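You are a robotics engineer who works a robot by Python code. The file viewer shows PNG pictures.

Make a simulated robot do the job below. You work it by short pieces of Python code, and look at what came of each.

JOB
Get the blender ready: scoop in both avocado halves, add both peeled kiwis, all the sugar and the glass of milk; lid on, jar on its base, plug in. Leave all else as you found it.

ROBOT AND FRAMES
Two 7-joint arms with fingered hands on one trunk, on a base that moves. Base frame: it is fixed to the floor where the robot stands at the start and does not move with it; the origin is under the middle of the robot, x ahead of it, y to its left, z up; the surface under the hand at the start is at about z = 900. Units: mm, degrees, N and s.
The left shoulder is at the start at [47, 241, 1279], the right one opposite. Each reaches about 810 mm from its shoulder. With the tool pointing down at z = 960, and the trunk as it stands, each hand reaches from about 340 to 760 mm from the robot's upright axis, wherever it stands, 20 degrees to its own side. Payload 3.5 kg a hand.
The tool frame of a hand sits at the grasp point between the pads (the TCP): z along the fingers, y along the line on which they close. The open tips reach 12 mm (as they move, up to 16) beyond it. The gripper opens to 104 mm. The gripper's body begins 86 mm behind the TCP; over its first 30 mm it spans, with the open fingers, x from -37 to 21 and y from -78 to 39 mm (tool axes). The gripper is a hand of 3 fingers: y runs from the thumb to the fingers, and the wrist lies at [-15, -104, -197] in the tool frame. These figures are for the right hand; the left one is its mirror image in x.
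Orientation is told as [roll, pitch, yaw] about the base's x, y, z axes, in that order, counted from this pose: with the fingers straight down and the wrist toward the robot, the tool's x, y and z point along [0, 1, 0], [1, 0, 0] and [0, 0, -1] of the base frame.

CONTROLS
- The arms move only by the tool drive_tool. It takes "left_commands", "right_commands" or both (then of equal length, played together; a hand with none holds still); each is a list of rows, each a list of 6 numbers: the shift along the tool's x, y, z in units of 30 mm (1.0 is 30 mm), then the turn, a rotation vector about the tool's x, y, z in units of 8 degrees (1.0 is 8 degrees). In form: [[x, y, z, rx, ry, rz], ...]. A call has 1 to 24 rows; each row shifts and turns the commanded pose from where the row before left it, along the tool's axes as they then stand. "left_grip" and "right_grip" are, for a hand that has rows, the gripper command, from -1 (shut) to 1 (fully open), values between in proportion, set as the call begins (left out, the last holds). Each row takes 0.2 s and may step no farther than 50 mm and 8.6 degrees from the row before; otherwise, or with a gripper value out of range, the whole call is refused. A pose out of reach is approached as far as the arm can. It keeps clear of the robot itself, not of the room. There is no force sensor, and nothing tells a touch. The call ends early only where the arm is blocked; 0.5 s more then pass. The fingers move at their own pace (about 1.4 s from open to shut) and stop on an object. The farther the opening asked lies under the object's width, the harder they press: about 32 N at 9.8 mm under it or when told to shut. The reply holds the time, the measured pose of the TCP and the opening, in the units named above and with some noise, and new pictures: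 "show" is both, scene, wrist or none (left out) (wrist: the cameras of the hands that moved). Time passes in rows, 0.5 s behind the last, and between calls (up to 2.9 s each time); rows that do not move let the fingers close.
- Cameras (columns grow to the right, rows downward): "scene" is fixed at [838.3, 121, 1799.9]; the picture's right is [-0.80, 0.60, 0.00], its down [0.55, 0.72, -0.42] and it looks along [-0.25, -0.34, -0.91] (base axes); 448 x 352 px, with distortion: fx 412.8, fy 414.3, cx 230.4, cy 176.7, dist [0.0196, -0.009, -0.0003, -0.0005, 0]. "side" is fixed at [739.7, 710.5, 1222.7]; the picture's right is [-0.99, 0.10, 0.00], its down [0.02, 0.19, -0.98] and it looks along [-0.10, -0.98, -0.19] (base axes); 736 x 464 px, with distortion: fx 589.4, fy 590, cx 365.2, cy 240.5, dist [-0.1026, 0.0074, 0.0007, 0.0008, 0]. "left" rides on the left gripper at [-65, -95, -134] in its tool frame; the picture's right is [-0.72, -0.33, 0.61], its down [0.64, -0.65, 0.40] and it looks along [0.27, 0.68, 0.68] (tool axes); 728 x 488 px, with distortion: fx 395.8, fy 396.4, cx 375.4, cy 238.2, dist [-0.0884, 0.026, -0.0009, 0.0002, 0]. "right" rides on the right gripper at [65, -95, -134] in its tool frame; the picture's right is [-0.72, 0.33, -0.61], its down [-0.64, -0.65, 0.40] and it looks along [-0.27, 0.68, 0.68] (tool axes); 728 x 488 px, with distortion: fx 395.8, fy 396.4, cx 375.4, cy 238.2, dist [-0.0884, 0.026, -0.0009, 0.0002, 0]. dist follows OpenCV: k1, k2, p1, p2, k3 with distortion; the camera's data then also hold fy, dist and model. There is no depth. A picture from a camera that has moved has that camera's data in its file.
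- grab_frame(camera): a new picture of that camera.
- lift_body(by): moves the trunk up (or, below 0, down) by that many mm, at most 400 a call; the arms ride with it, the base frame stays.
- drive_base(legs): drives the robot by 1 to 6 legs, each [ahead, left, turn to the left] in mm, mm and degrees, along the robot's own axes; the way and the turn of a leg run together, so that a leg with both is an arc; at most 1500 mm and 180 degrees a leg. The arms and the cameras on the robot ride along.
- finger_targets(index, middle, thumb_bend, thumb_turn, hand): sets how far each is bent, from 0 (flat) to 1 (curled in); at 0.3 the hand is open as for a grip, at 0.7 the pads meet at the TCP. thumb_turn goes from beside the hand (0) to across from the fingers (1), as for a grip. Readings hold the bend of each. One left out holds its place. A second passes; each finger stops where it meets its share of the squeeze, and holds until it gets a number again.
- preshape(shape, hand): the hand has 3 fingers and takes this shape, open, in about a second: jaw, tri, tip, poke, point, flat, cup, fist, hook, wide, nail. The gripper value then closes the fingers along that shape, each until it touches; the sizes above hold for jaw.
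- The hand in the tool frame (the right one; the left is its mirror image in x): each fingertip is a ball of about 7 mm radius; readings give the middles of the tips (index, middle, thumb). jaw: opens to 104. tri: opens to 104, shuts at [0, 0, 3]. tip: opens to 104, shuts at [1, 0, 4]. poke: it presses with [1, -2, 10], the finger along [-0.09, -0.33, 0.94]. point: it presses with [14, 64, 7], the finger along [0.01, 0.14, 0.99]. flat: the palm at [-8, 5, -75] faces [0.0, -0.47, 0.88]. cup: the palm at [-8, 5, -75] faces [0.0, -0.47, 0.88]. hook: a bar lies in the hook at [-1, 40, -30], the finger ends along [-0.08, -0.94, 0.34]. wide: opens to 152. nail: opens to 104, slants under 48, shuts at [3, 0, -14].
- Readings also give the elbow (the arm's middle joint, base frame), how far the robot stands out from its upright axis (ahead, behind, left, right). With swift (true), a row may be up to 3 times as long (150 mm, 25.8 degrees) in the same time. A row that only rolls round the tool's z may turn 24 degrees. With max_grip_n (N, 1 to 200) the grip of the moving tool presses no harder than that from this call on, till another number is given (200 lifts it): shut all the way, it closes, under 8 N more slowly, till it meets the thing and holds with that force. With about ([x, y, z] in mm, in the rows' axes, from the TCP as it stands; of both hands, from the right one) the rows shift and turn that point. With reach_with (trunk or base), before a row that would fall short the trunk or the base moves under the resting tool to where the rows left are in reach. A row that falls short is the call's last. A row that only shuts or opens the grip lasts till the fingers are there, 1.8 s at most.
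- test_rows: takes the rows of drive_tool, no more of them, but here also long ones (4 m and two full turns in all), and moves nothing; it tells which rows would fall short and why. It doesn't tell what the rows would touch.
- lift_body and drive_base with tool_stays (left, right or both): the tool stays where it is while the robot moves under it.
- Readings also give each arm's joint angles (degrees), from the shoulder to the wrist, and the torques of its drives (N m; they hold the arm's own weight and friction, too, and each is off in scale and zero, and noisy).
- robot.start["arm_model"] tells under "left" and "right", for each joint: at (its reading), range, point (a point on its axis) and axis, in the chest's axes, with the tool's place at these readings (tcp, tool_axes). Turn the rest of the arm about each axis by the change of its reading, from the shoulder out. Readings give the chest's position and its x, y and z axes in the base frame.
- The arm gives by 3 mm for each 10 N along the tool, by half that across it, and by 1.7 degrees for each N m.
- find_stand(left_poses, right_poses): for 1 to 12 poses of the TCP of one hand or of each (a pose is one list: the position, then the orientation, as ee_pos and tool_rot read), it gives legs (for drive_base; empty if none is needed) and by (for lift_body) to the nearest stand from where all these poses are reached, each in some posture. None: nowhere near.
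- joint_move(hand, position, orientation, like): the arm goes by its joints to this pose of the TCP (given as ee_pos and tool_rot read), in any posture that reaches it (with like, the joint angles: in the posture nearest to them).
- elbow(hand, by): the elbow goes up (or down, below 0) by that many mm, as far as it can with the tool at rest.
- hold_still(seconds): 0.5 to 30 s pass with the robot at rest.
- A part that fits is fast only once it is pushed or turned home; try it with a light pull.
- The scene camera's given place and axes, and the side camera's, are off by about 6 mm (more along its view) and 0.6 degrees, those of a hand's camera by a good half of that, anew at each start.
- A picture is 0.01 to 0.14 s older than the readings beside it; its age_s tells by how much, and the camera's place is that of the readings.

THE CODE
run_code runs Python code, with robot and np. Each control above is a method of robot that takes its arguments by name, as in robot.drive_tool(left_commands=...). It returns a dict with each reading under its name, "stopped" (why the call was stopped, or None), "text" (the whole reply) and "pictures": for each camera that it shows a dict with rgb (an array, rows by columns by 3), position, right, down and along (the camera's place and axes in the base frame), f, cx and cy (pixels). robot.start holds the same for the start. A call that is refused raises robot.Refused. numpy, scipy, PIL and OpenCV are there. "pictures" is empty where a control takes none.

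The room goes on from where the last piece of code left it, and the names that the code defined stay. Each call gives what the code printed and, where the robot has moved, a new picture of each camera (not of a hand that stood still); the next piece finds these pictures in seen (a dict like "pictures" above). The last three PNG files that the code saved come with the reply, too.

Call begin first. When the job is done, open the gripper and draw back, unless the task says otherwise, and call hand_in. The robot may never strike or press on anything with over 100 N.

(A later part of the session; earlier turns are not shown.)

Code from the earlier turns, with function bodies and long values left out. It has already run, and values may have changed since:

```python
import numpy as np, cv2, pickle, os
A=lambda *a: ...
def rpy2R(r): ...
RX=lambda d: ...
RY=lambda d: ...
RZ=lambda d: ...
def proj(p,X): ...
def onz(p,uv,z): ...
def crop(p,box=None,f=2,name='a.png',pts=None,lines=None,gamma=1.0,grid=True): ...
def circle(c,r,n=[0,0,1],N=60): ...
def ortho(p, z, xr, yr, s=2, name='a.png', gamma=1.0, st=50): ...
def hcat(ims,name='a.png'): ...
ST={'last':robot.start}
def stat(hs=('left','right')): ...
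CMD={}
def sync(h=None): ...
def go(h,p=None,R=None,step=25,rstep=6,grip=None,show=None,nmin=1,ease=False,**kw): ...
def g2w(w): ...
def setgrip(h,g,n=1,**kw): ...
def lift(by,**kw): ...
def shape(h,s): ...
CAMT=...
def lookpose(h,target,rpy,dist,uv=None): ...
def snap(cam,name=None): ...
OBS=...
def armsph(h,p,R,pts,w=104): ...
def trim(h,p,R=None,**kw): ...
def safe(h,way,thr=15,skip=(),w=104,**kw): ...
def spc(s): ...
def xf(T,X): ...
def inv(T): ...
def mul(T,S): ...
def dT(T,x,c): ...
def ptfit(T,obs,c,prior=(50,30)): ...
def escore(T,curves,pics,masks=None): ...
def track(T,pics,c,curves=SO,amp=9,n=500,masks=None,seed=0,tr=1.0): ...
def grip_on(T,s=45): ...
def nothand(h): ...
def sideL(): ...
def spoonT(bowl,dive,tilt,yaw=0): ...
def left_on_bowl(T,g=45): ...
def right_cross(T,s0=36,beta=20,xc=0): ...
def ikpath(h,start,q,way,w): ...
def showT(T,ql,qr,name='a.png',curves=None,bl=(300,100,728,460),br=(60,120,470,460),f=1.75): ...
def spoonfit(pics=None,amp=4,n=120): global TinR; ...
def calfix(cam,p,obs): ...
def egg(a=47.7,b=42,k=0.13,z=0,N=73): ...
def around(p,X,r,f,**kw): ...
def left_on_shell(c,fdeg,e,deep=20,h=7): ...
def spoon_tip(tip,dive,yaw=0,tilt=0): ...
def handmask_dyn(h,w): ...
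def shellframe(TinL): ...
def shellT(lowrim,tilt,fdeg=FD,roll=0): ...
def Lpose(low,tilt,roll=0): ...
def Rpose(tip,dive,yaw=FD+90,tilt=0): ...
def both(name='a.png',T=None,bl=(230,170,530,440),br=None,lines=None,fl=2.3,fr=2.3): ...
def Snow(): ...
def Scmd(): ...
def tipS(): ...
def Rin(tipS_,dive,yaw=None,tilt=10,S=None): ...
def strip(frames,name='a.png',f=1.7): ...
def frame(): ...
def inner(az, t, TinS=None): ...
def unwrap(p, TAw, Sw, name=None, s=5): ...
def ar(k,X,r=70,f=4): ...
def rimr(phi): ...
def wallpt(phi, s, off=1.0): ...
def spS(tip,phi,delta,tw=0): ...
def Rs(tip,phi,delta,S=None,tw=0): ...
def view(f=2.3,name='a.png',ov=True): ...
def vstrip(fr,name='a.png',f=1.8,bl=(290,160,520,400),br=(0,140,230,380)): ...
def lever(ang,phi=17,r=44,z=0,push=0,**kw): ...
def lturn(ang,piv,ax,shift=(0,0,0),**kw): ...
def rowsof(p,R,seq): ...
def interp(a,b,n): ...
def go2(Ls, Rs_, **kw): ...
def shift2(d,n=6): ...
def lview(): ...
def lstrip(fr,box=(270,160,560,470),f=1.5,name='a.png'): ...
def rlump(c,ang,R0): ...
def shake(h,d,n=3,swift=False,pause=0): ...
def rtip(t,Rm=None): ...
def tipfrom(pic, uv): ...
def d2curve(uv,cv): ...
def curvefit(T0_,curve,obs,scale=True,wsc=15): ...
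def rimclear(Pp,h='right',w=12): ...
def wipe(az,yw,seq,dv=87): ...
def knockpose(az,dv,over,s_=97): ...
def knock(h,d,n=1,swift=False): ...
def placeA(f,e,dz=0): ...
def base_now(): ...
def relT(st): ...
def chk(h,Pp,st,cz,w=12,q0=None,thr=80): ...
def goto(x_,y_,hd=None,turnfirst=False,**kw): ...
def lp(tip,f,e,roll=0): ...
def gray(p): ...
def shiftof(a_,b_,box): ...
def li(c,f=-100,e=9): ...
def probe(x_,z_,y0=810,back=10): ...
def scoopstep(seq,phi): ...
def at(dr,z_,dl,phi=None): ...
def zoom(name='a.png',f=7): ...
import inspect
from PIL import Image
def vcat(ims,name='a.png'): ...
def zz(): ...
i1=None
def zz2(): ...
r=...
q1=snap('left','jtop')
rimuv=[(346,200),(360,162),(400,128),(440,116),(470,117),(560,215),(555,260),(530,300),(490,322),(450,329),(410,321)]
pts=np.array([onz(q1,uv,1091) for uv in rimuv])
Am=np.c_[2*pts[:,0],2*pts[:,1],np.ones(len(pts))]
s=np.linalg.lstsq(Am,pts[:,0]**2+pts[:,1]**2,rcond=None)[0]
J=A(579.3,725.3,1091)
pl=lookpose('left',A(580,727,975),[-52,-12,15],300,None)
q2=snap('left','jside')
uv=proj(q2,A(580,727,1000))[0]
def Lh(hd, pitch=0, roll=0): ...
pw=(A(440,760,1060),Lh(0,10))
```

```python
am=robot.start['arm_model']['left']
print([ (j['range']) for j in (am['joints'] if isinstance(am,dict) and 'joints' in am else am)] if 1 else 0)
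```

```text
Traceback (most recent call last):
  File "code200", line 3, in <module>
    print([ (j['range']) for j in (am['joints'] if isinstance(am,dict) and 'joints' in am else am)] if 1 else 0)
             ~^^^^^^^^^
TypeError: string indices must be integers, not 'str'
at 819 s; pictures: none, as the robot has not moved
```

```python
q0=A(10,-10,-40,80,-80,-60,150)
for st in (base_now(),(70,600,7),(70,600,-15),(60,700,-20),(70,520,7),(60,800,-30)):
  for cz in (1361,1260):
    out=[]
    for hd,pt in ((0,10),(0,25),(10,25),(-10,15)):
        g=(A(579.3,725.3,1033),Lh(hd,pt)); q_,e_,_=chk('left',g,st,cz,w=104,q0=q0); out.append((hd,pt,q_,e_))
    print(np.round(st),cz,out)
```

```text
[ 52. 687.   8.] 1361 [(0, 10, [19, -21, -45, 63, -82, -77, 170], 16.0), (0, 25, [25, -21, -50, 63, -65, -87, 159], 0.0), (10, 25, [37, -21, -63, 54, -47, -101, 170], 9.4), (-10, 15, [13, -19, -41, 71, -83, -65, 163], 0.1)]
[ 52. 687.   8.] 1260 [(0, 10, [22, -21, -50, 79, -80, -86, 157], 0.0), (0, 25, [29, -21, -51, 83, -64, -97, 142], 0.1), (10, 25, [42, -21, -61, 71, -51, -113, 155], 2.1), (-10, 15, [14, -21, -43, 91, -77, -71, 142], 0.0)]
[ 70 600   7] 1361 [(0, 10, [9, -13, -37, 78, -87, -69, 169], 0.0), (0, 25, [9, -17, -32, 86, -76, -71, 145], 0.0), (10, 25, [14, -21, -33, 76, -79, -82, 154], 0.0), (-10, 15, [6, -7, -36, 90, -76, -60, 156], 0.0)]
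[ 70 600   7] 1260 [(0, 10, [9, -16, -38, 99, -83, -71, 147], 0.1), (0, 25, [12, -21, -35, 103, -74, -79, 126], 0.0), (10, 25, [19, -21, -39, 94, -77, -93, 135], 0.0), (-10, 15, [6, -12, -35, 109, -70, -64, 133], 0.0)]
[ 70 600 -15] 1361 [(0, 10, [-2, -2, -25, 98, -84, -78, 167], 0.0), (0, 25, [-1, -7, -21, 106, -74, -80, 145], 0.0), (10, 25, [4, -12, -19, 98, -80, -87, 149], 0.0), (-10, 15, [-6, 3, -24, 107, -74, -70, 157], 0.0)]
[ 70 600 -15] 1260 [(0, 10, [0, -5, -25, 118, -83, -79, 146], 0.1), (0, 25, [3, -12, -21, 123, -76, -84, 124], 0.0), (10, 25, [8, -17, -21, 115, -84, -90, 129], 0.0), (-10, 15, [-4, -2, -23, 127, -71, -73, 135], 0.0)]
[ 60 700 -20] 1361 [(0, 10, [5, -13, -24, 84, -92, -83, 170], 3.0), (0, 25, [7, -16, -23, 92, -82, -86, 151], 0.0), (10, 25, [12, -20, -19, 82, -86, -94, 157], 0.0), (-10, 15, [1, -7, -27, 96, -82, -77, 160], 0.0)]
[ 60 700 -20] 1260 [(0, 10, [7, -14, -29, 105, -92, -86, 150], 0.0), (0, 25, [10, -20, -25, 109, -86, -90, 131], 0.0), (10, 25, [17, -21, -25, 100, -89, -101, 137], 0.0), (-10, 15, [3, -11, -28, 115, -82, -79, 139], 0.0)]
[ 70 520   7] 1361 [(0, 10, [7, -3, -32, 89, -80, -63, 165], 0.0), (0, 25, [7, -9, -26, 96, -67, -66, 139], 0.0), (10, 25, [10, -14, -26, 88, -75, -74, 146], 0.0), (-10, 15, [4, 2, -29, 98, -67, -54, 152], 0.0)]
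[ 70 520   7] 1260 [(0, 10, [7, -7, -30, 109, -73, -66, 142], 0.0), (0, 25, [10, -14, -26, 113, -65, -74, 119], 0.1), (10, 25, [13, -19, -26, 106, -75, -80, 126], 0.0), (-10, 15, [6, -3, -27, 117, -57, -61, 127], 0.1)]
[ 60 800 -30] 1361 [(0, 10, [11, -17, -22, 72, -94, -93, 170], 42.1), (0, 25, [14, -21, -19, 79, -86, -94, 158], 0.0), (10, 25, [24, -21, -20, 67, -81, -106, 166], 0.0), (-10, 15, [8, -14, -25, 84, -88, -85, 165], 0.0)]
[ 60 800 -30] 1260 [(0, 10, [14, -20, -26, 92, -97, -95, 155], 0.1), (0, 25, [19, -20, -26, 97, -87, -103, 138], 0.2), (10, 25, [26, -21, -25, 87, -88, -113, 144], 0.3), (-10, 15, [9, -17, -27, 104, -90, -87, 144], 0.0)]
at 819 s; pictures: none, as the robot has not moved
```

```python
pw=(A(420,800,1110),Lh(0,20))
safe('left',[(A(430,835,1060),CMD['left'][1]),pw],thr=15,w=104)
shape('left','wide')
setgrip('left',1,2,max_grip_n=200)
r=ST['last']; print({k:v for k,v in r.items() if 'left' in k and ('tip' in k or 'bend' in k or 'width' in k)})
def handprof(q,xpl=-8,name=None,s=4):
    # back-project the picture on the tool plane x=xpl ; image: columns = y from -110..110, rows = z from 30..-130
    ys=np.arange(-110,110,1/s); zs=np.arange(40,-130,-1/s); Y,Z=np.meshgrid(ys,zs)
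    Pw=xf(q['tool'],np.c_[np.full(Y.size,xpl),Y.ravel(),Z.ravel()]); uv=proj(q,Pw).astype(np.float32)
    import cv2
    im=cv2.remap(q['rgb'],uv[:,0].reshape(Y.shape),uv[:,1].reshape(Y.shape),cv2.INTER_LINEAR)
    im=Image.fromarray((255*(im/255.)**.7).astype(np.uint8)); from PIL import ImageDraw; d=ImageDraw.Draw(im)
    for y in range(-100,101,20): d.line([((y+110)*s,0),((y+110)*s,8)],fill='yellow'); d.text(((y+110)*s,8),str(y),fill='yellow')
    for z in range(-120,41,20): d.line([(0,(40-z)*s),(8,(40-z)*s)],fill='yellow'); d.text((8,(40-z)*s),str(z),fill='yellow')
    for cz in (0,): d.ellipse([(-57+110)*s,(40-cz-57)*s,(57+110)*s,(40-cz+57)*s],outline='red')
    return im
i1=handprof(snap('left'),-14,s=3)
setgrip('left',114/76-1,2)
r=ST['last']; print({k:v for k,v in r.items() if 'left' in k and ('tip' in k or 'bend' in k or 'width' in k)})
i2=handprof(snap('left'),-14,s=3)
hcat([i1,i2],'a.png')
```

```text
Traceback (most recent call last):
  File "code202", line 3, in <module>
    safe('left',[(A(430,835,1060),CMD['left'][1]),pw],thr=15,w=104)
    ~~~~^^^^^^^^^^^^^^^^^^^^^^^^^^^^^^^^^^^^^^^^^^^^^^^^^^^^^^^^^^^
  File "code44", line 10, in safe
    if bad or worst>3: raise RuntimeError('unsafe %s ikerr %.1f q %s'%(bad,worst,np.round(q)))
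                       ^^^^^^^^^^^^^^^^^^^^^^^^^^^^^^^^^^^^^^^^^^^^^^^^^^^^^^^^^^^^^^^^^^^^^^^
RuntimeError: unsafe {'jarh': (10, 'hand8')} ikerr 0.2 q [-25. -23. -42. 117. -98. -62. 140.]
at 819 s; pictures: none, as the robot has not moved
```

```python
pw=(A(420,850,1180),Lh(-10,25))
safe('left',[(A(420,840,1000),CMD['left'][1]),(A(420,850,1150),CMD['left'][1]),pw],thr=15,w=20)
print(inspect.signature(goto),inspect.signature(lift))
shape('left','wide')
setgrip('left',1,2,max_grip_n=200)
r=ST['last']; print({k:v for k,v in r.items() if 'left' in k and ('tip' in k or 'bend' in k or 'width' in k)})
def handprof(q,xpl=-8,name=None,s=4):
    ys=np.arange(-110,110,1/s); zs=np.arange(40,-130,-1/s); Y,Z=np.meshgrid(ys,zs)
    Pw=xf(q['tool'],np.c_[np.full(Y.size,xpl),Y.ravel(),Z.ravel()]); uv=proj(q,Pw).astype(np.float32)
    import cv2
    im=cv2.remap(q['rgb'].astype(np.uint8),uv[:,0].reshape(Y.shape),uv[:,1].reshape(Y.shape),cv2.INTER_LINEAR)
    im=Image.fromarray((255*(im/255.)**.7).astype(np.uint8)); from PIL import ImageDraw; d=ImageDraw.Draw(im)
    for y in range(-100,101,20): d.line([((y+110)*s,0),((y+110)*s,8)],fill='yellow'); d.text(((y+110)*s,8),str(y),fill='yellow')
    for z in range(-120,41,20): d.line([(0,(40-z)*s),(8,(40-z)*s)],fill='yellow'); d.text((8,(40-z)*s),str(z),fill='yellow')
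    for cz in (0,): d.ellipse([(-57+110)*s,(40-cz-57)*s,(57+110)*s,(40-cz+57)*s],outline='red')
    return im
i1=handprof(snap('left'),-14,s=3)
setgrip('left',114/76-1,2)
r=ST['last']; print({k:v for k,v in r.items() if 'left' in k and ('tip' in k or 'bend' in k or 'width' in k)})
i2=handprof(snap('left'),-14,s=3)
hcat([i1,i2],'a.png')
```

```text
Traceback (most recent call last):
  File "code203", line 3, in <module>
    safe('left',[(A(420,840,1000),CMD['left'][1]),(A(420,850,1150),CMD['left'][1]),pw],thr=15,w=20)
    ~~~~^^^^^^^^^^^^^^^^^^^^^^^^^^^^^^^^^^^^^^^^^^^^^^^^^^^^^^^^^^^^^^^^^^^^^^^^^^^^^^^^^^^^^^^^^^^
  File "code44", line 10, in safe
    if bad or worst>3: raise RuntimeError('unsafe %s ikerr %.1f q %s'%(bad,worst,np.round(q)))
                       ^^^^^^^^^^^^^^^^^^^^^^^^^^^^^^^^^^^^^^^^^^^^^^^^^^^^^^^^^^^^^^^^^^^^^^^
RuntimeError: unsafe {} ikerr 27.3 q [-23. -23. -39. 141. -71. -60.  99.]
at 819 s; pictures: none, as the robot has not moved
```

```python
pw=(A(520,880,1200),Lh(-15,25))
safe('left',[(A(440,840,1000),CMD['left'][1]),(A(470,860,1160),CMD['left'][1]),pw],thr=15,w=20)
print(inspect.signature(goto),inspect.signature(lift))
shape('left','wide')
setgrip('left',1,2,max_grip_n=200)
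r=ST['last']; print({k:v for k,v in r.items() if 'left' in k and ('tip' in k or 'bend' in k or 'width' in k)})
def handprof(q,xpl=-8,name=None,s=4):
    ys=np.arange(-110,110,1/s); zs=np.arange(40,-130,-1/s); Y,Z=np.meshgrid(ys,zs)
    Pw=xf(q['tool'],np.c_[np.full(Y.size,xpl),Y.ravel(),Z.ravel()]); uv=proj(q,Pw).astype(np.float32)
    import cv2
    im=cv2.remap(q['rgb'].astype(np.uint8),uv[:,0].reshape(Y.shape),uv[:,1].reshape(Y.shape),cv2.INTER_LINEAR)
    im=Image.fromarray((255*(im/255.)**.7).astype(np.uint8)); from PIL import ImageDraw; d=ImageDraw.Draw(im)
    for y in range(-100,101,20): d.line([((y+110)*s,0),((y+110)*s,8)],fill='yellow'); d.text(((y+110)*s,8),str(y),fill='yellow')
    for z in range(-120,41,20): d.line([(0,(40-z)*s),(8,(40-z)*s)],fill='yellow'); d.text((8,(40-z)*s),str(z),fill='yellow')
    for cz in (0,): d.ellipse([(-57+110)*s,(40-cz-57)*s,(57+110)*s,(40-cz+57)*s],outline='red')
    return im
i1=handprof(snap('left'),-8,s=3)
setgrip('left',114/76-1,2)
r=ST['last']; print({k:v for k,v in r.items() if 'left' in k and ('tip' in k or 'bend' in k or 'width' in k)})
i2=handprof(snap('left'),-8,s=3)
hcat([i1,i2],'a.png')
```

```text
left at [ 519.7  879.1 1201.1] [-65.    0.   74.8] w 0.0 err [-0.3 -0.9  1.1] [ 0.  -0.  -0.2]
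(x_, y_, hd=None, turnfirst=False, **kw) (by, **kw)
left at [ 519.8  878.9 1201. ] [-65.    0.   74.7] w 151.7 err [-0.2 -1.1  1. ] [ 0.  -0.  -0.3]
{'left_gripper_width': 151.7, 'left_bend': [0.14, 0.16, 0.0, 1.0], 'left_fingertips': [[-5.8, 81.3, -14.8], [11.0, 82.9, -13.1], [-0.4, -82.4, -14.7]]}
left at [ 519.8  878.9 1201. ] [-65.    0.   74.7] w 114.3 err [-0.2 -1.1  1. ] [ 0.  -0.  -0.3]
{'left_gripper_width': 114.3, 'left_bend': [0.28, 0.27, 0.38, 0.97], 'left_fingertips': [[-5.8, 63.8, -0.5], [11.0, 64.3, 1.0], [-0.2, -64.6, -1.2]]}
at 827 s; pictures: scene, left, side, a.png
```

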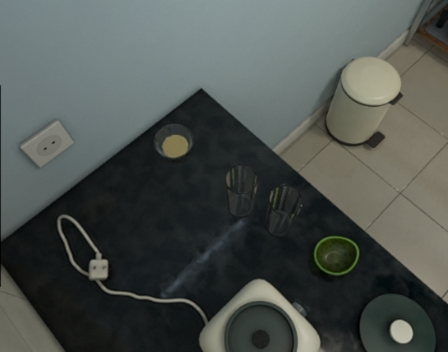

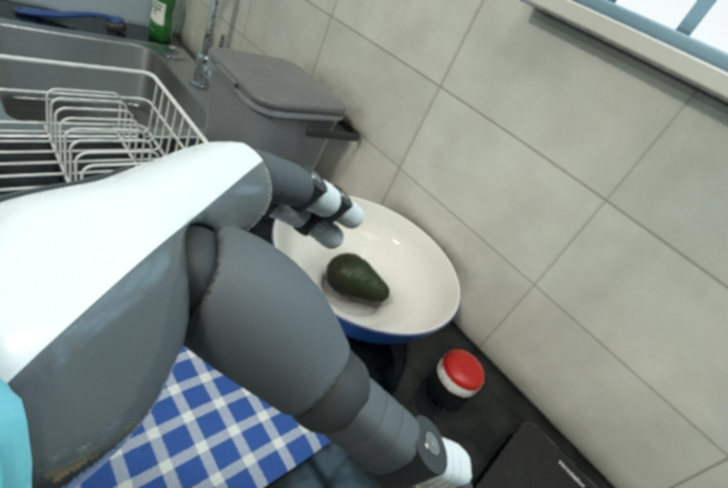

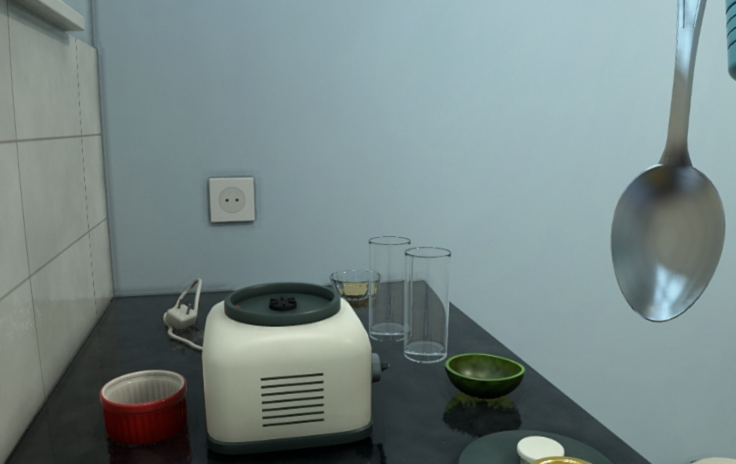

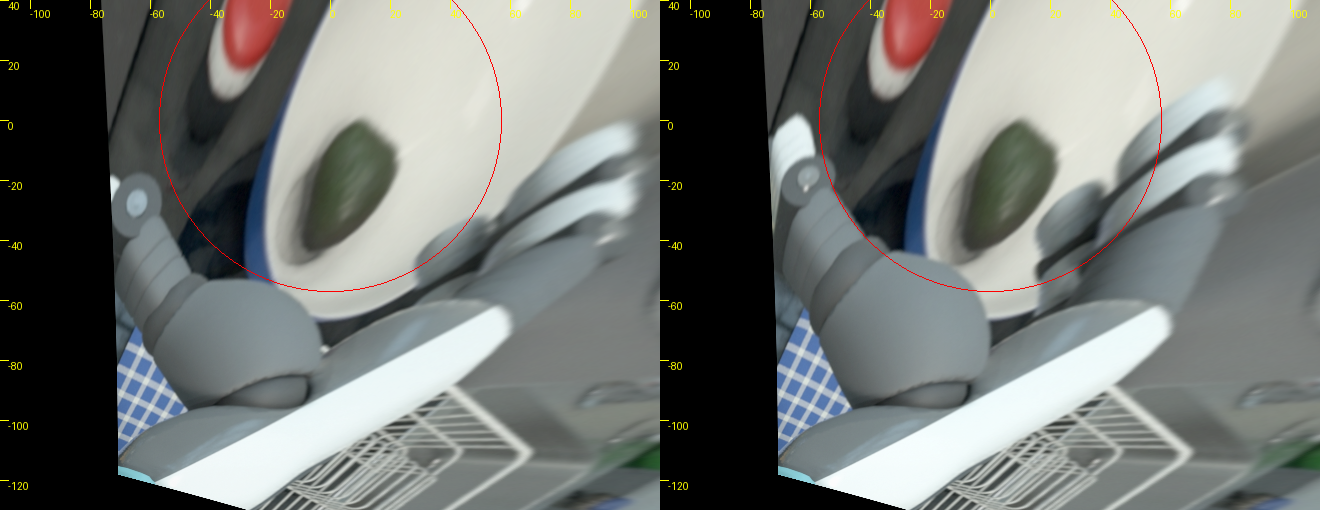

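```python
n1=onz(q1,(489,121),1091); n2=onz(q1,(548,171),1091); mid_=(n1+n2)/2; d=mid_-J
azs=np.degrees(np.arctan2(d[1],d[0])); print('spout az',azs,'handle',azs+180, n1,n2)
def jarlines(T):
    # T: jar frame, origin at foot centre, x toward the spout
    ls=[xf(T,circle(A(0,0,174),60.7)),xf(T,circle(A(0,0,0),50)),xf(T,circle(A(0,0,27),50))]
    for y in (-11,11):
        ls.append(xf(T,A([[-59,y,163],[-95,y,163],[-108,y,150],[-108,y,62],[-95,y,48],[-52,y,48]])))
        ls.append(xf(T,A([[-59,y,151],[-90,y,151],[-95,y,145],[-95,y,66],[-90,y,60],[-52,y,60]])))
    return ls
TJ=(A(579.3,725.3,917),RZ(azs))
crop(q2,(360,0,700,330),3.4,'a.png',gamma=.7,lines=jarlines(TJ))
def tipped(th,lip,hd):
    # jar frame for tipping angle th toward heading hd-90, lowest rim point at lip
    Rj=RZ(hd)@RX(th)@RZ(-hd)@TJ[1]; t=A(np.cos(np.radians(hd-90)),np.sin(np.radians(hd-90)),0)
    lj=TJ[1].T@t*64+A(0,0,174)
    return (A(lip)-Rj@lj,Rj)
for st,cz in (((70,600,7),1260),((70,650,7),1260),((70,560,7),1260)):
    g=(A(579.3,725.3,1033),Lh(10,8)); GinJ=mul(inv(TJ),g); q_,e_,c_=chk('left',g,st,cz,w=104,q0=q0); print(st,q_,e_)
    for th,lip in ((0,(590,720,1140)),(30,(600,730,1110)),(60,(605,740,1060)),(90,(610,745,1000)),(105,(610,750,965)),(120,(610,750,945))):
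        Tj=tipped(th,lip,10); pl=mul(Tj,GinJ); q_,e_,c_=chk('left',pl,st,cz,w=130,q0=A(q_)); c_.pop('jar',None); c_.pop('jarh',None); print('  ',th,pl[0].round(),q_,e_,c_,Tj[0].round())
```

```text
spout az -75.36261815176772 handle 104.63738184823228 [ 614.56  675.31 1091.  ] [ 573.03  664.3  1091.  ]
(70, 600, 7) [13, -21, -37, 89, -92, -80, 156] 0.0
   0 [ 579.  783. 1082.] [13, -18, -32, 104, -86, -76, 142] 0.0 {} [579. 783. 966.]
   30 [ 585.  813. 1092.] [14, -6, -34, 102, -94, -71, 131] 0.0 {'counter': (76, 'fore0.6')} [575. 870. 991.]
   60 [ 591.  821. 1086.] [15, 6, -37, 99, -104, -65, 122] 0.0 {'counter': (46, 'fore0.6'), 'kbowl': (44, 'hand12')} [ 573.  920. 1028.]
   90 [ 600.  802. 1064.] [17, 13, -42, 93, -114, -59, 112] 0.0 {'counter': (12, 'hand0'), 'kbowl': (19, 'hand12')} [ 580.  916. 1064.]
   105 [ 603.  789. 1042.] [18, 16, -45, 89, -119, -56, 107] 0.0 {'counter': (-10, 'hand0'), 'kbowl': (30, 'hand12')} [ 584.  899. 1072.]
   120 [ 607.  768. 1029.] [20, 18, -47, 89, -122, -50, 99] 0.1 {'counter': (-24, 'hand12'), 'kbowl': (40, 'hand12')} [ 589.  867. 1087.]
(70, 650, 7) [21, -21, -48, 79, -86, -93, 160] 0.1
   0 [ 579.  783. 1082.] [21, -15, -44, 97, -82, -90, 147] 0.0 {} [579. 783. 966.]
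   30 [ 585.  813. 1092.] [23, -4, -48, 96, -90, -86, 131] 0.0 {'counter': (71, 'fore0.4')} [575. 870. 991.]
   60 [ 591.  821. 1086.] [25, 7, -53, 94, -97, -80, 118] 0.0 {'counter': (47, 'fore0.6'), 'kbowl': (44, 'hand12')} [ 573.  920. 1028.]
   90 [ 600.  802. 1064.] [27, 13, -59, 89, -104, -72, 105] 0.0 {'counter': (12, 'hand0'), 'kbowl': (19, 'hand12')} [ 580.  916. 1064.]
   105 [ 603.  789. 1042.] [28, 16, -62, 86, -107, -67, 98] 0.0 {'counter': (-10, 'hand0'), 'kbowl': (30, 'hand12')} [ 584.  899. 1072.]
   120 [ 607.  768. 1029.] [29, 17, -64, 85, -108, -61, 88] 0.1 {'counter': (-24, 'hand12'), 'kbowl': (40, 'hand12')} [ 589.  867. 1087.]
(70, 560, 7) [11, -16, -35, 95, -88, -77, 153] 0.0
   0 [ 579.  783. 1082.] [12, -13, -29, 109, -81, -73, 140] 0.0 {} [579. 783. 966.]
   30 [ 585.  813. 1092.] [14, -1, -31, 106, -90, -68, 130] 0.2 {'counter': (75, 'fore0.6')} [575. 870. 991.]
   60 [ 591.  821. 1086.] [14, 11, -34, 101, -100, -63, 123] 0.1 {'counter': (48, 'fore0.6'), 'kbowl': (44, 'hand12')} [ 573.  920. 1028.]
   90 [ 600.  802. 1064.] [17, 19, -40, 95, -112, -58, 115] 0.0 {'counter': (12, 'hand0'), 'kbowl': (19, 'hand12')} [ 580.  916. 1064.]
   105 [ 603.  789. 1042.] [18, 22, -43, 91, -117, -55, 111] 0.0 {'counter': (-10, 'hand0'), 'kbowl': (30, 'hand12')} [ 584.  899. 1072.]
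   120 [ 607.  768. 1029.] [19, 24, -46, 90, -121, -50, 103] 0.1 {'counter': (-24, 'hand12'), 'kbowl': (40, 'hand12')} [ 589.  867. 1087.]
at 827 s; pictures: a.png
```

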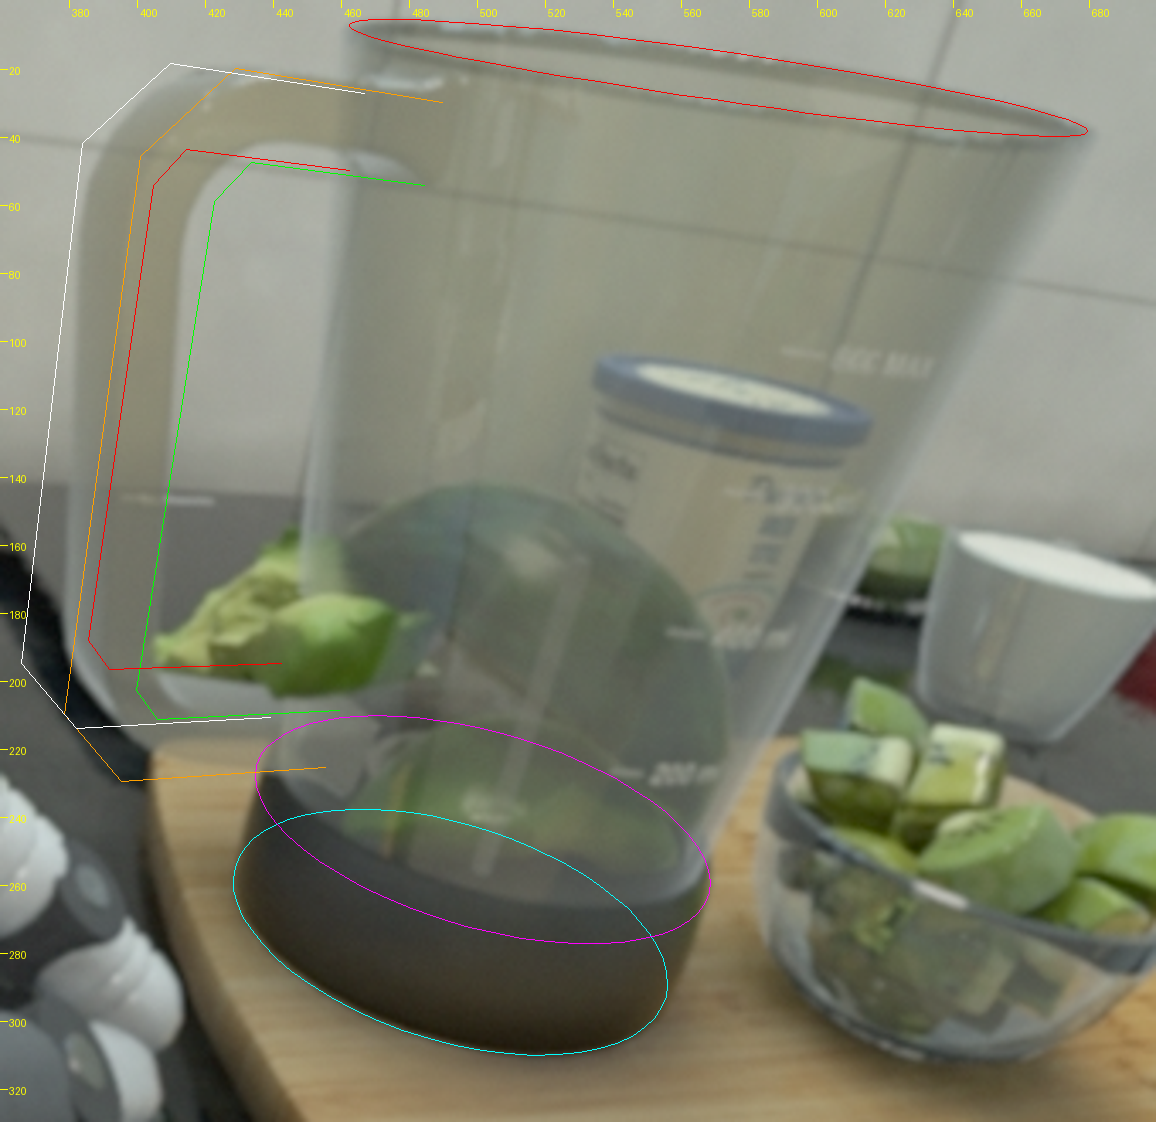

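```python
for uv in ((560,14),(722,172),(487,360),(357,190)): print('board corner',onz(q1,uv,917).round())
setgrip('left',140/76-1,1)
goto(68,585,7.5)
stat()
lift(-90,tool_stays='both')
sync('left'); sync('right'); stat()
```

```text
board corner [697. 510. 917.]
board corner [482. 473. 917.]
board corner [448. 759. 917.]
board corner [663. 777. 917.]
left at [ 519.8  878.9 1201. ] [-65.    0.   74.7] w 139.3 err [-0.2 -1.1  1. ] [ 0.  -0.  -0.3]
base [69.1, 589.6, 7.3]
left [536.9, 778.4, 1201.1] [-65.0, -0.1, 74.7] w 139.5 q [21.3, 9.2, -38.7, 131.1, -36.9, -94.3, 115.2] elb [184.0, 875.7, 1083.7]
right [625.9, 438.1, 1294.9] [-48.3, -21.5, 61.9] w 0.2 q [72.2, 61.0, -60.2, 128.4, 30.9, -57.2, 12.9] elb [322.5, 127.0, 1316.2]
t 829.7 base [69.1, 589.6, 7.3] chest [82.3, 590.4, 1359.3]
left [536.3, 778.0, 1201.1] [-65.0, 0.0, 74.7] w 139.5 q [37.0, 1.4, -35.7, 137.4, -35.8, -110.6, 100.8] elb [266.6, 846.1, 1024.6]
right [626.5, 438.8, 1295.6] [-48.3, -21.4, 62.0] w 0.2 q [87.5, 58.6, -54.4, 126.7, 47.6, -67.1, 6.2] elb [355.4, 136.1, 1266.9]
t 831.8 base [69.1, 589.2, 7.3] chest [97.7, 592.2, 1270.1]
at 832 s; pictures: scene, right, left, side
```

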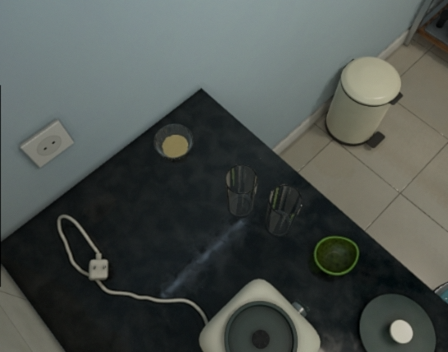

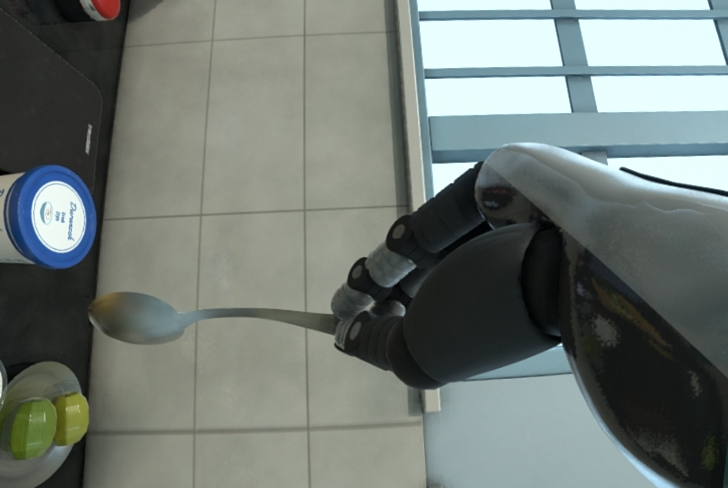

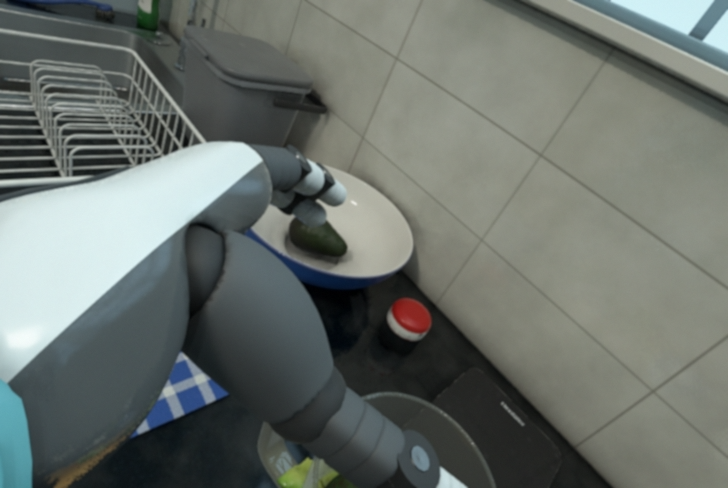

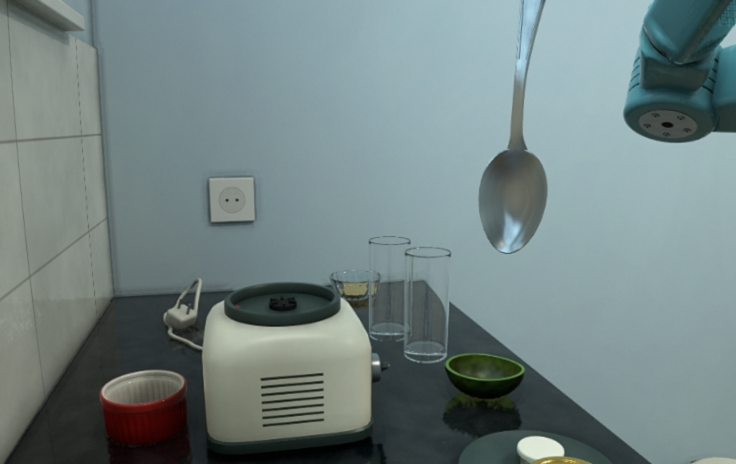

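```python
Rg=Lh(10,8); gz=1032
G=(A(579.3,725.3,gz)+Rg[:,2]*1,Rg)
pre=(G[0]-Rg[:,2]*75,Rg)
safe('left',[(A(520,740,1165),Lh(5,18)),(pre[0]+A(0,0,70),Lh(10,14)),pre],thr=3,w=140)
stat('left')
q3=snap('left'); crop(q3,None,1.8,'a.png',gamma=.7,lines=jarlines(TJ))
```

```text
left at [ 505.8  712.4 1042.3] [-82.1   0.1 100.1] w 139.5 err [-1.33 -0.18  0.  ] [-0.08 -0.12  0.1 ]
left [505.8, 712.4, 1042.3] [-82.1, 0.1, 100.1] w 139.5 q [24.2, -1.3, -65.9, 100.9, -72.5, -111.9, 157.0] elb [202.2, 813.7, 990.1]
t 834.2 base [69.1, 589.3, 7.3] chest [97.4, 592.2, 1270.0]
at 834 s; pictures: scene, left, side, a.png
```

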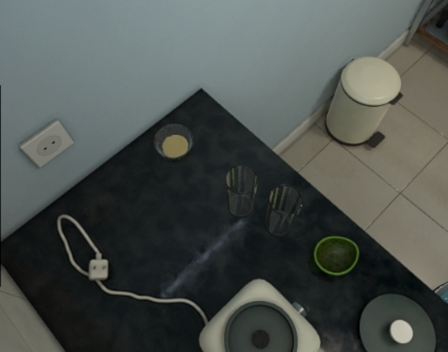

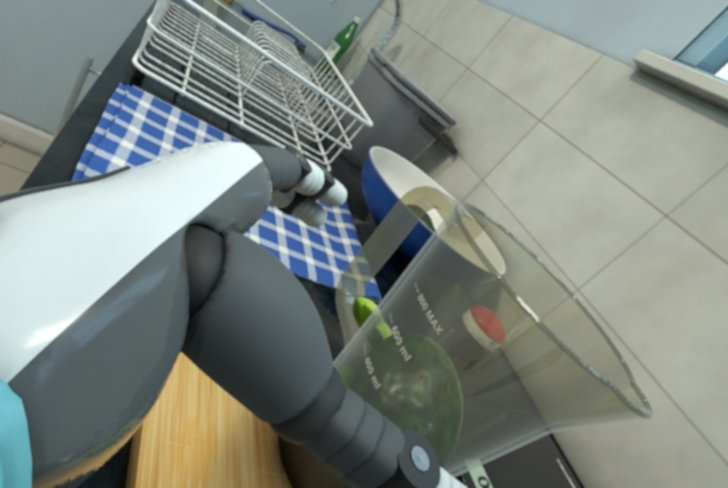

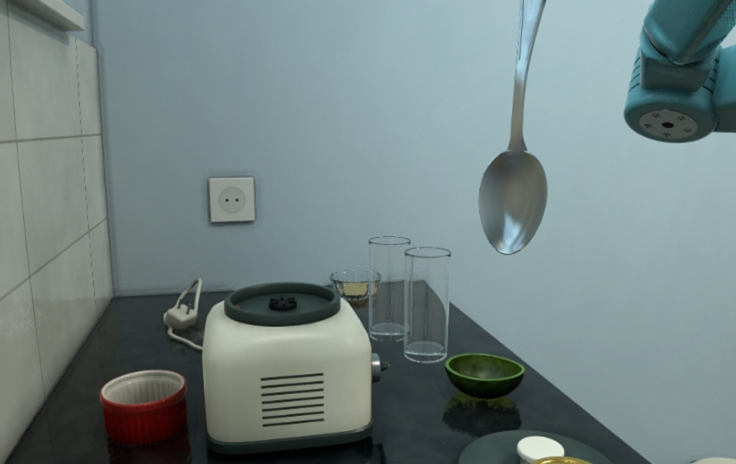

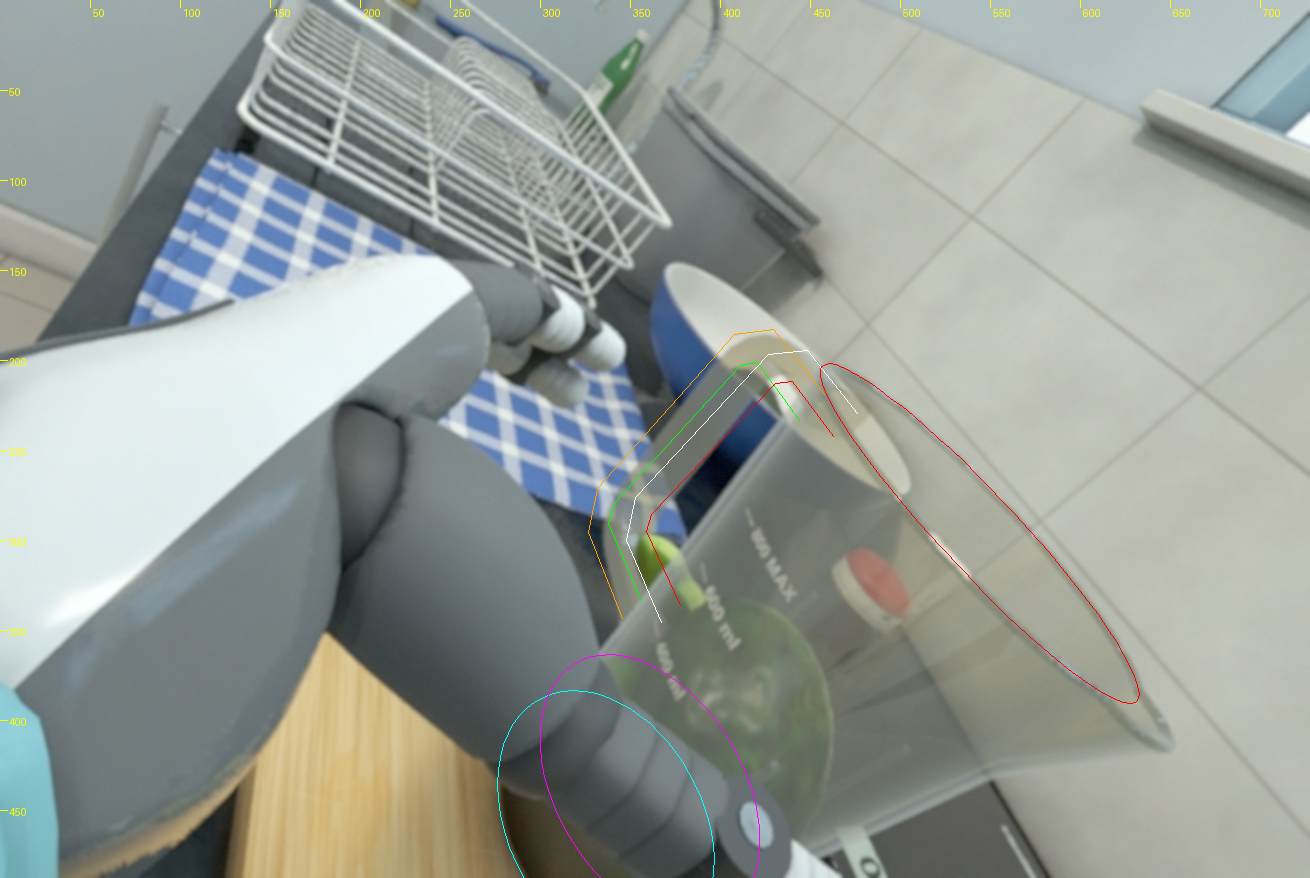

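```python
setgrip('left',132/76-1,1)
ims=[]
for d in (30,12,0):
    go('left',G[0]-Rg[:,2]*d,Rg,step=10)
    if d==30: trim('left',G[0]-Rg[:,2]*d); G=(CMD['left'][0]+Rg[:,2]*d,Rg)
    r=ST['last']; print(r['left_joint torques'],r['left_gripper_width'],r['left_joint angles'])
    q3=snap('left'); ims.append(crop(q3,(180,100,728,488),1.2,None,gamma=.7,lines=jarlines(TJ)))
hcat(ims[1:],'a.png')
```

```text
left at [ 505.8  712.5 1042.2] [-81.9   0.1 100.1] w 131.2 err [-1.33 -0.08 -0.1 ] [-0.12  0.08  0.1 ]
left at [ 550.4  721.7 1035.9] [-82.    0.1 100.1] w 131.4 err [-0.62  1.39 -0.14] [-0.1  -0.02  0.1 ]
left at [ 551.8  719.  1037.9] [-82.    0.1 100.1] w 131.4 err [0.16 0.07 1.73] [-0.1  -0.02  0.1 ]
[8.12, -4.93, 1.84, 4.38, -0.89, 0.18, -0.07] 131.4 [29.2, -2.0, -63.0, 93.2, -66.4, -108.1, 161.1]
left at [ 569.7  723.3 1032.5] [-82.    0.  100.1] w 131.4 err [ 0.51  1.28 -1.17] [-0.   0.   0.1]
[9.66, -4.58, 2.12, 4.25, -0.81, 0.3, -0.06] 131.4 [32.6, -1.7, -63.5, 89.5, -62.5, -107.6, 163.7]
left at [ 582.6  723.4 1032.3] [-82.    0.1 100.1] w 131.4 err [ 1.71 -0.69  0.3 ] [-0.1  -0.02  0.1 ]
[8.96, -4.0, 2.43, 4.21, -0.92, 0.07, -0.14] 131.4 [34.5, -1.9, -63.5, 87.0, -60.5, -106.9, 165.1]
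at 839 s; pictures: scene, left, side, a.png
```

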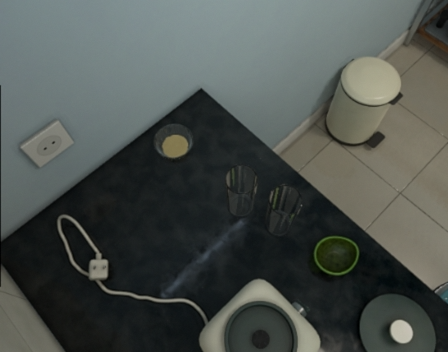

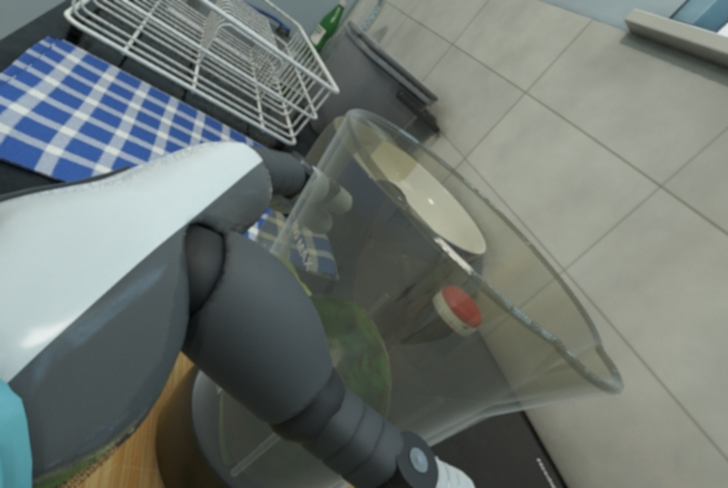

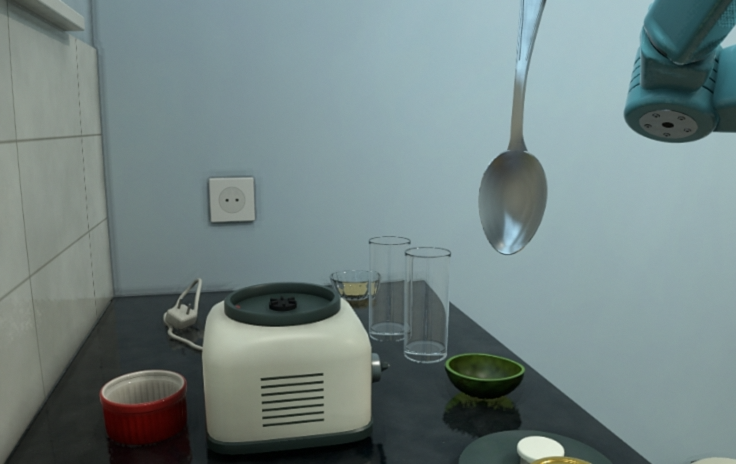

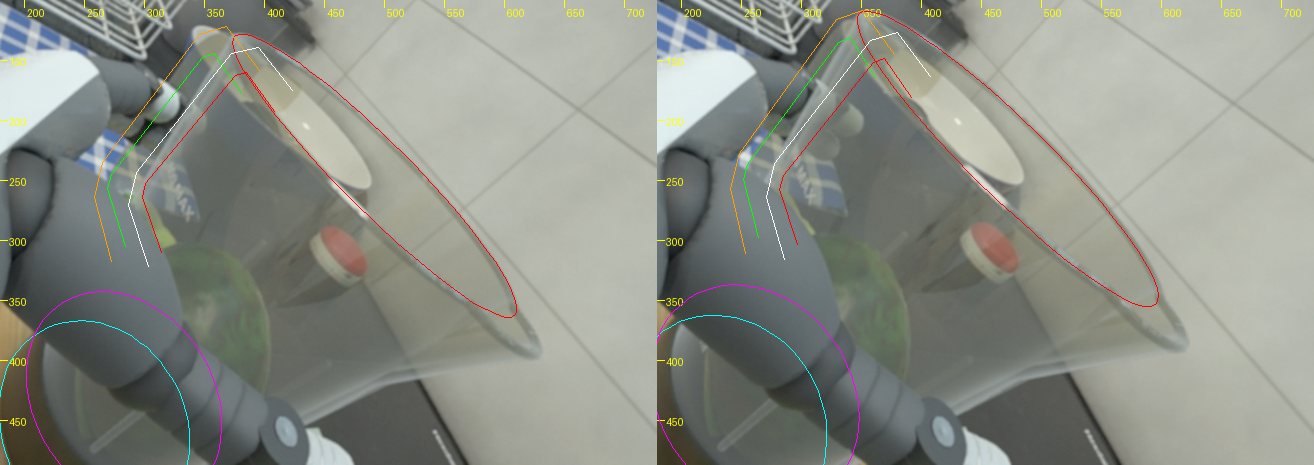

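```python
go('left',G[0]+Rg[:,2]*2+A(0,1,0),Rg,step=5)
for w in (120,112,106):
    setgrip('left',w/76-1,2); r=ST['last']; print(w,r['left_gripper_width'],r['left_fingertips'],r['left_joint torques'])
setgrip('left',-1,3); r=ST['last']; print(r['left_gripper_width'],r['left_fingertips'],r['left_joint torques'])
q3=snap('left'); crop(q3,(100,60,728,488),2,'a.png',gamma=.7,lines=jarlines(TJ))
```

```text
left at [ 582.2  726.5 1031.9] [-81.9   0.1 100.1] w 131.4 err [-0.64  1.07  0.18] [-0.12  0.08  0.1 ]
left at [ 581.2  727.  1033.2] [-82.    0.  100.1] w 116.9 err [-1.64  1.57  1.48] [-0.   0.   0.1]
120 116.9 [[-6.2, 62.7, 0.4], [10.7, 64.6, 0.0], [0.6, -64.6, -1.0]] [9.99, -4.59, 2.11, 4.71, -0.93, 0.41, -0.11]
left at [ 581.1  726.5 1033.3] [-82.    0.2 100. ] w 112.1 err [-1.74  1.07  1.58] [-0.2  -0.03  0.  ]
112 112.1 [[-6.2, 62.7, 0.4], [10.4, 58.6, 2.0], [0.0, -62.2, 0.2]] [10.16, -3.68, 2.81, 4.37, -1.09, 0.23, -0.09]
left at [ 581.5  726.5 1033.2] [-82.    0.1 100. ] w 108.6 err [-1.34  1.07  1.48] [-0.1  -0.02  0.  ]
106 108.6 [[-5.7, 61.5, 0.7], [11.6, 57.8, 1.9], [0.0, -62.2, 0.2]] [10.15, -3.82, 2.74, 4.35, -1.11, 0.16, -0.07]
left at [ 582.4  724.6 1031.4] [-82.    0.2 100. ] w 108.9 err [-0.44 -0.83 -0.32] [-0.2  -0.03  0.  ]
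108.9 [[-6.7, 59.9, 0.7], [11.6, 57.8, 1.9], [0.0, -60.7, -0.9]] [9.89, -3.8, 2.3, 4.35, -1.1, 0.22, -0.12]
at 844 s; pictures: scene, left, side, a.png
```

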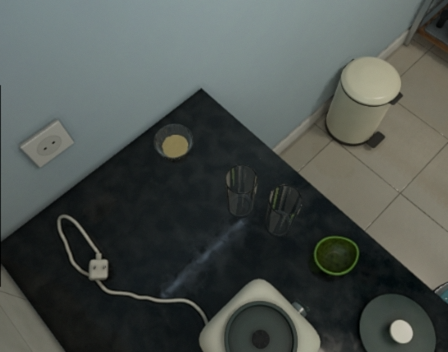

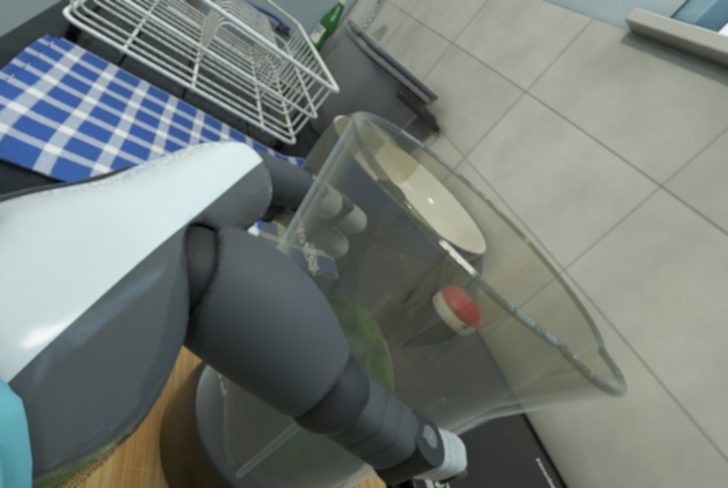

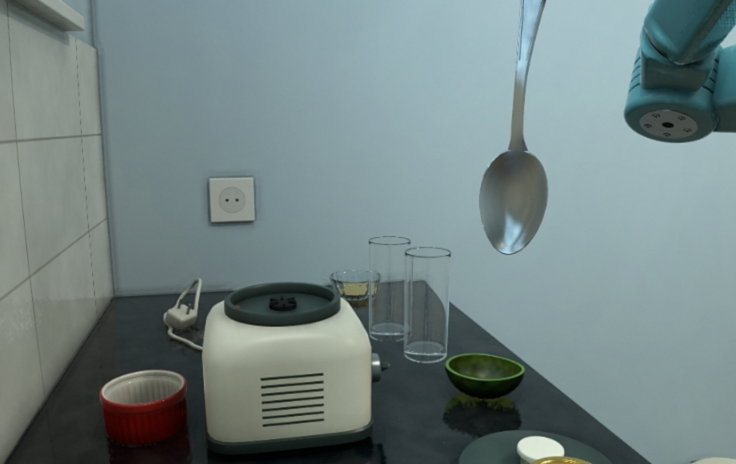

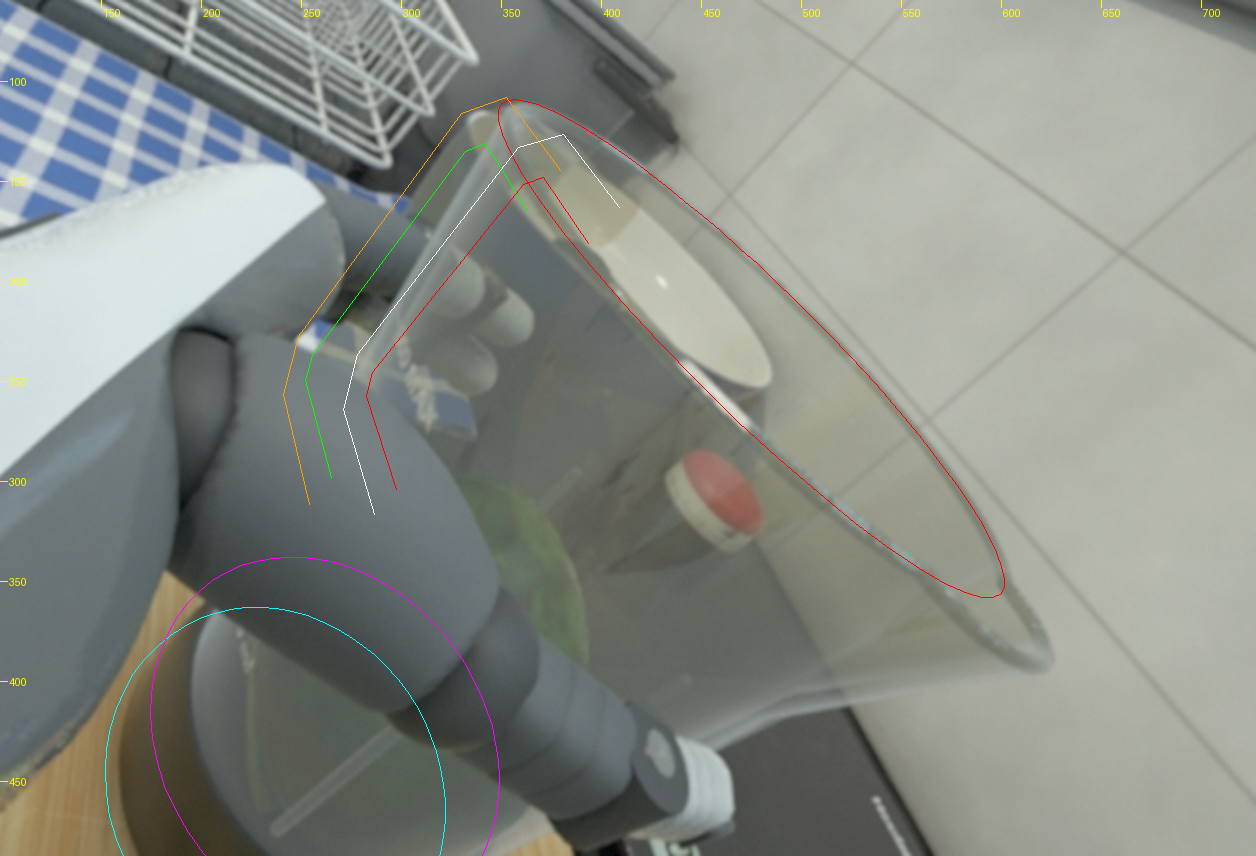

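```python
qa=snap('left'); JinL=mul(inv(qa['tool']),(TJ[0]+A(2,0,0),TJ[1]))
go('left',CMD['left'][0]+A(0,3,14),Rg,step=4); r=ST['last']; print(r['left_gripper_width'],r['left_joint torques'])
qb=snap('left')
robot.hold_still(seconds=3); qc=snap('left')
def blend(qa,qb,box,f=2,name='a.png'):
    a=qa['rgb'].astype(float).mean(2); b=qb['rgb'].astype(float).mean(2); im=np.dstack([a,b,b]); im=(255*(im/255)**.7).astype(np.uint8)
    im=Image.fromarray(im).crop(box); im=im.resize((int(im.width*f),int(im.height*f)),Image.BICUBIC)
    if name: im.save(name)
    return im
hcat([blend(qa,qb,(140,90,650,488),1.5,None),blend(qb,qc,(140,90,650,488),1.5,None)],'a.png')
```

```text
left at [ 582.7  729.1 1044.9] [-81.9   0.2 100.1] w 100.5 err [-0.14  0.67 -0.82] [-0.21  0.06  0.1 ]
100.5 [12.98, -4.96, 2.62, 5.48, -2.28, 0.59, 0.09]
at 850 s; pictures: scene, left, side, a.png
```

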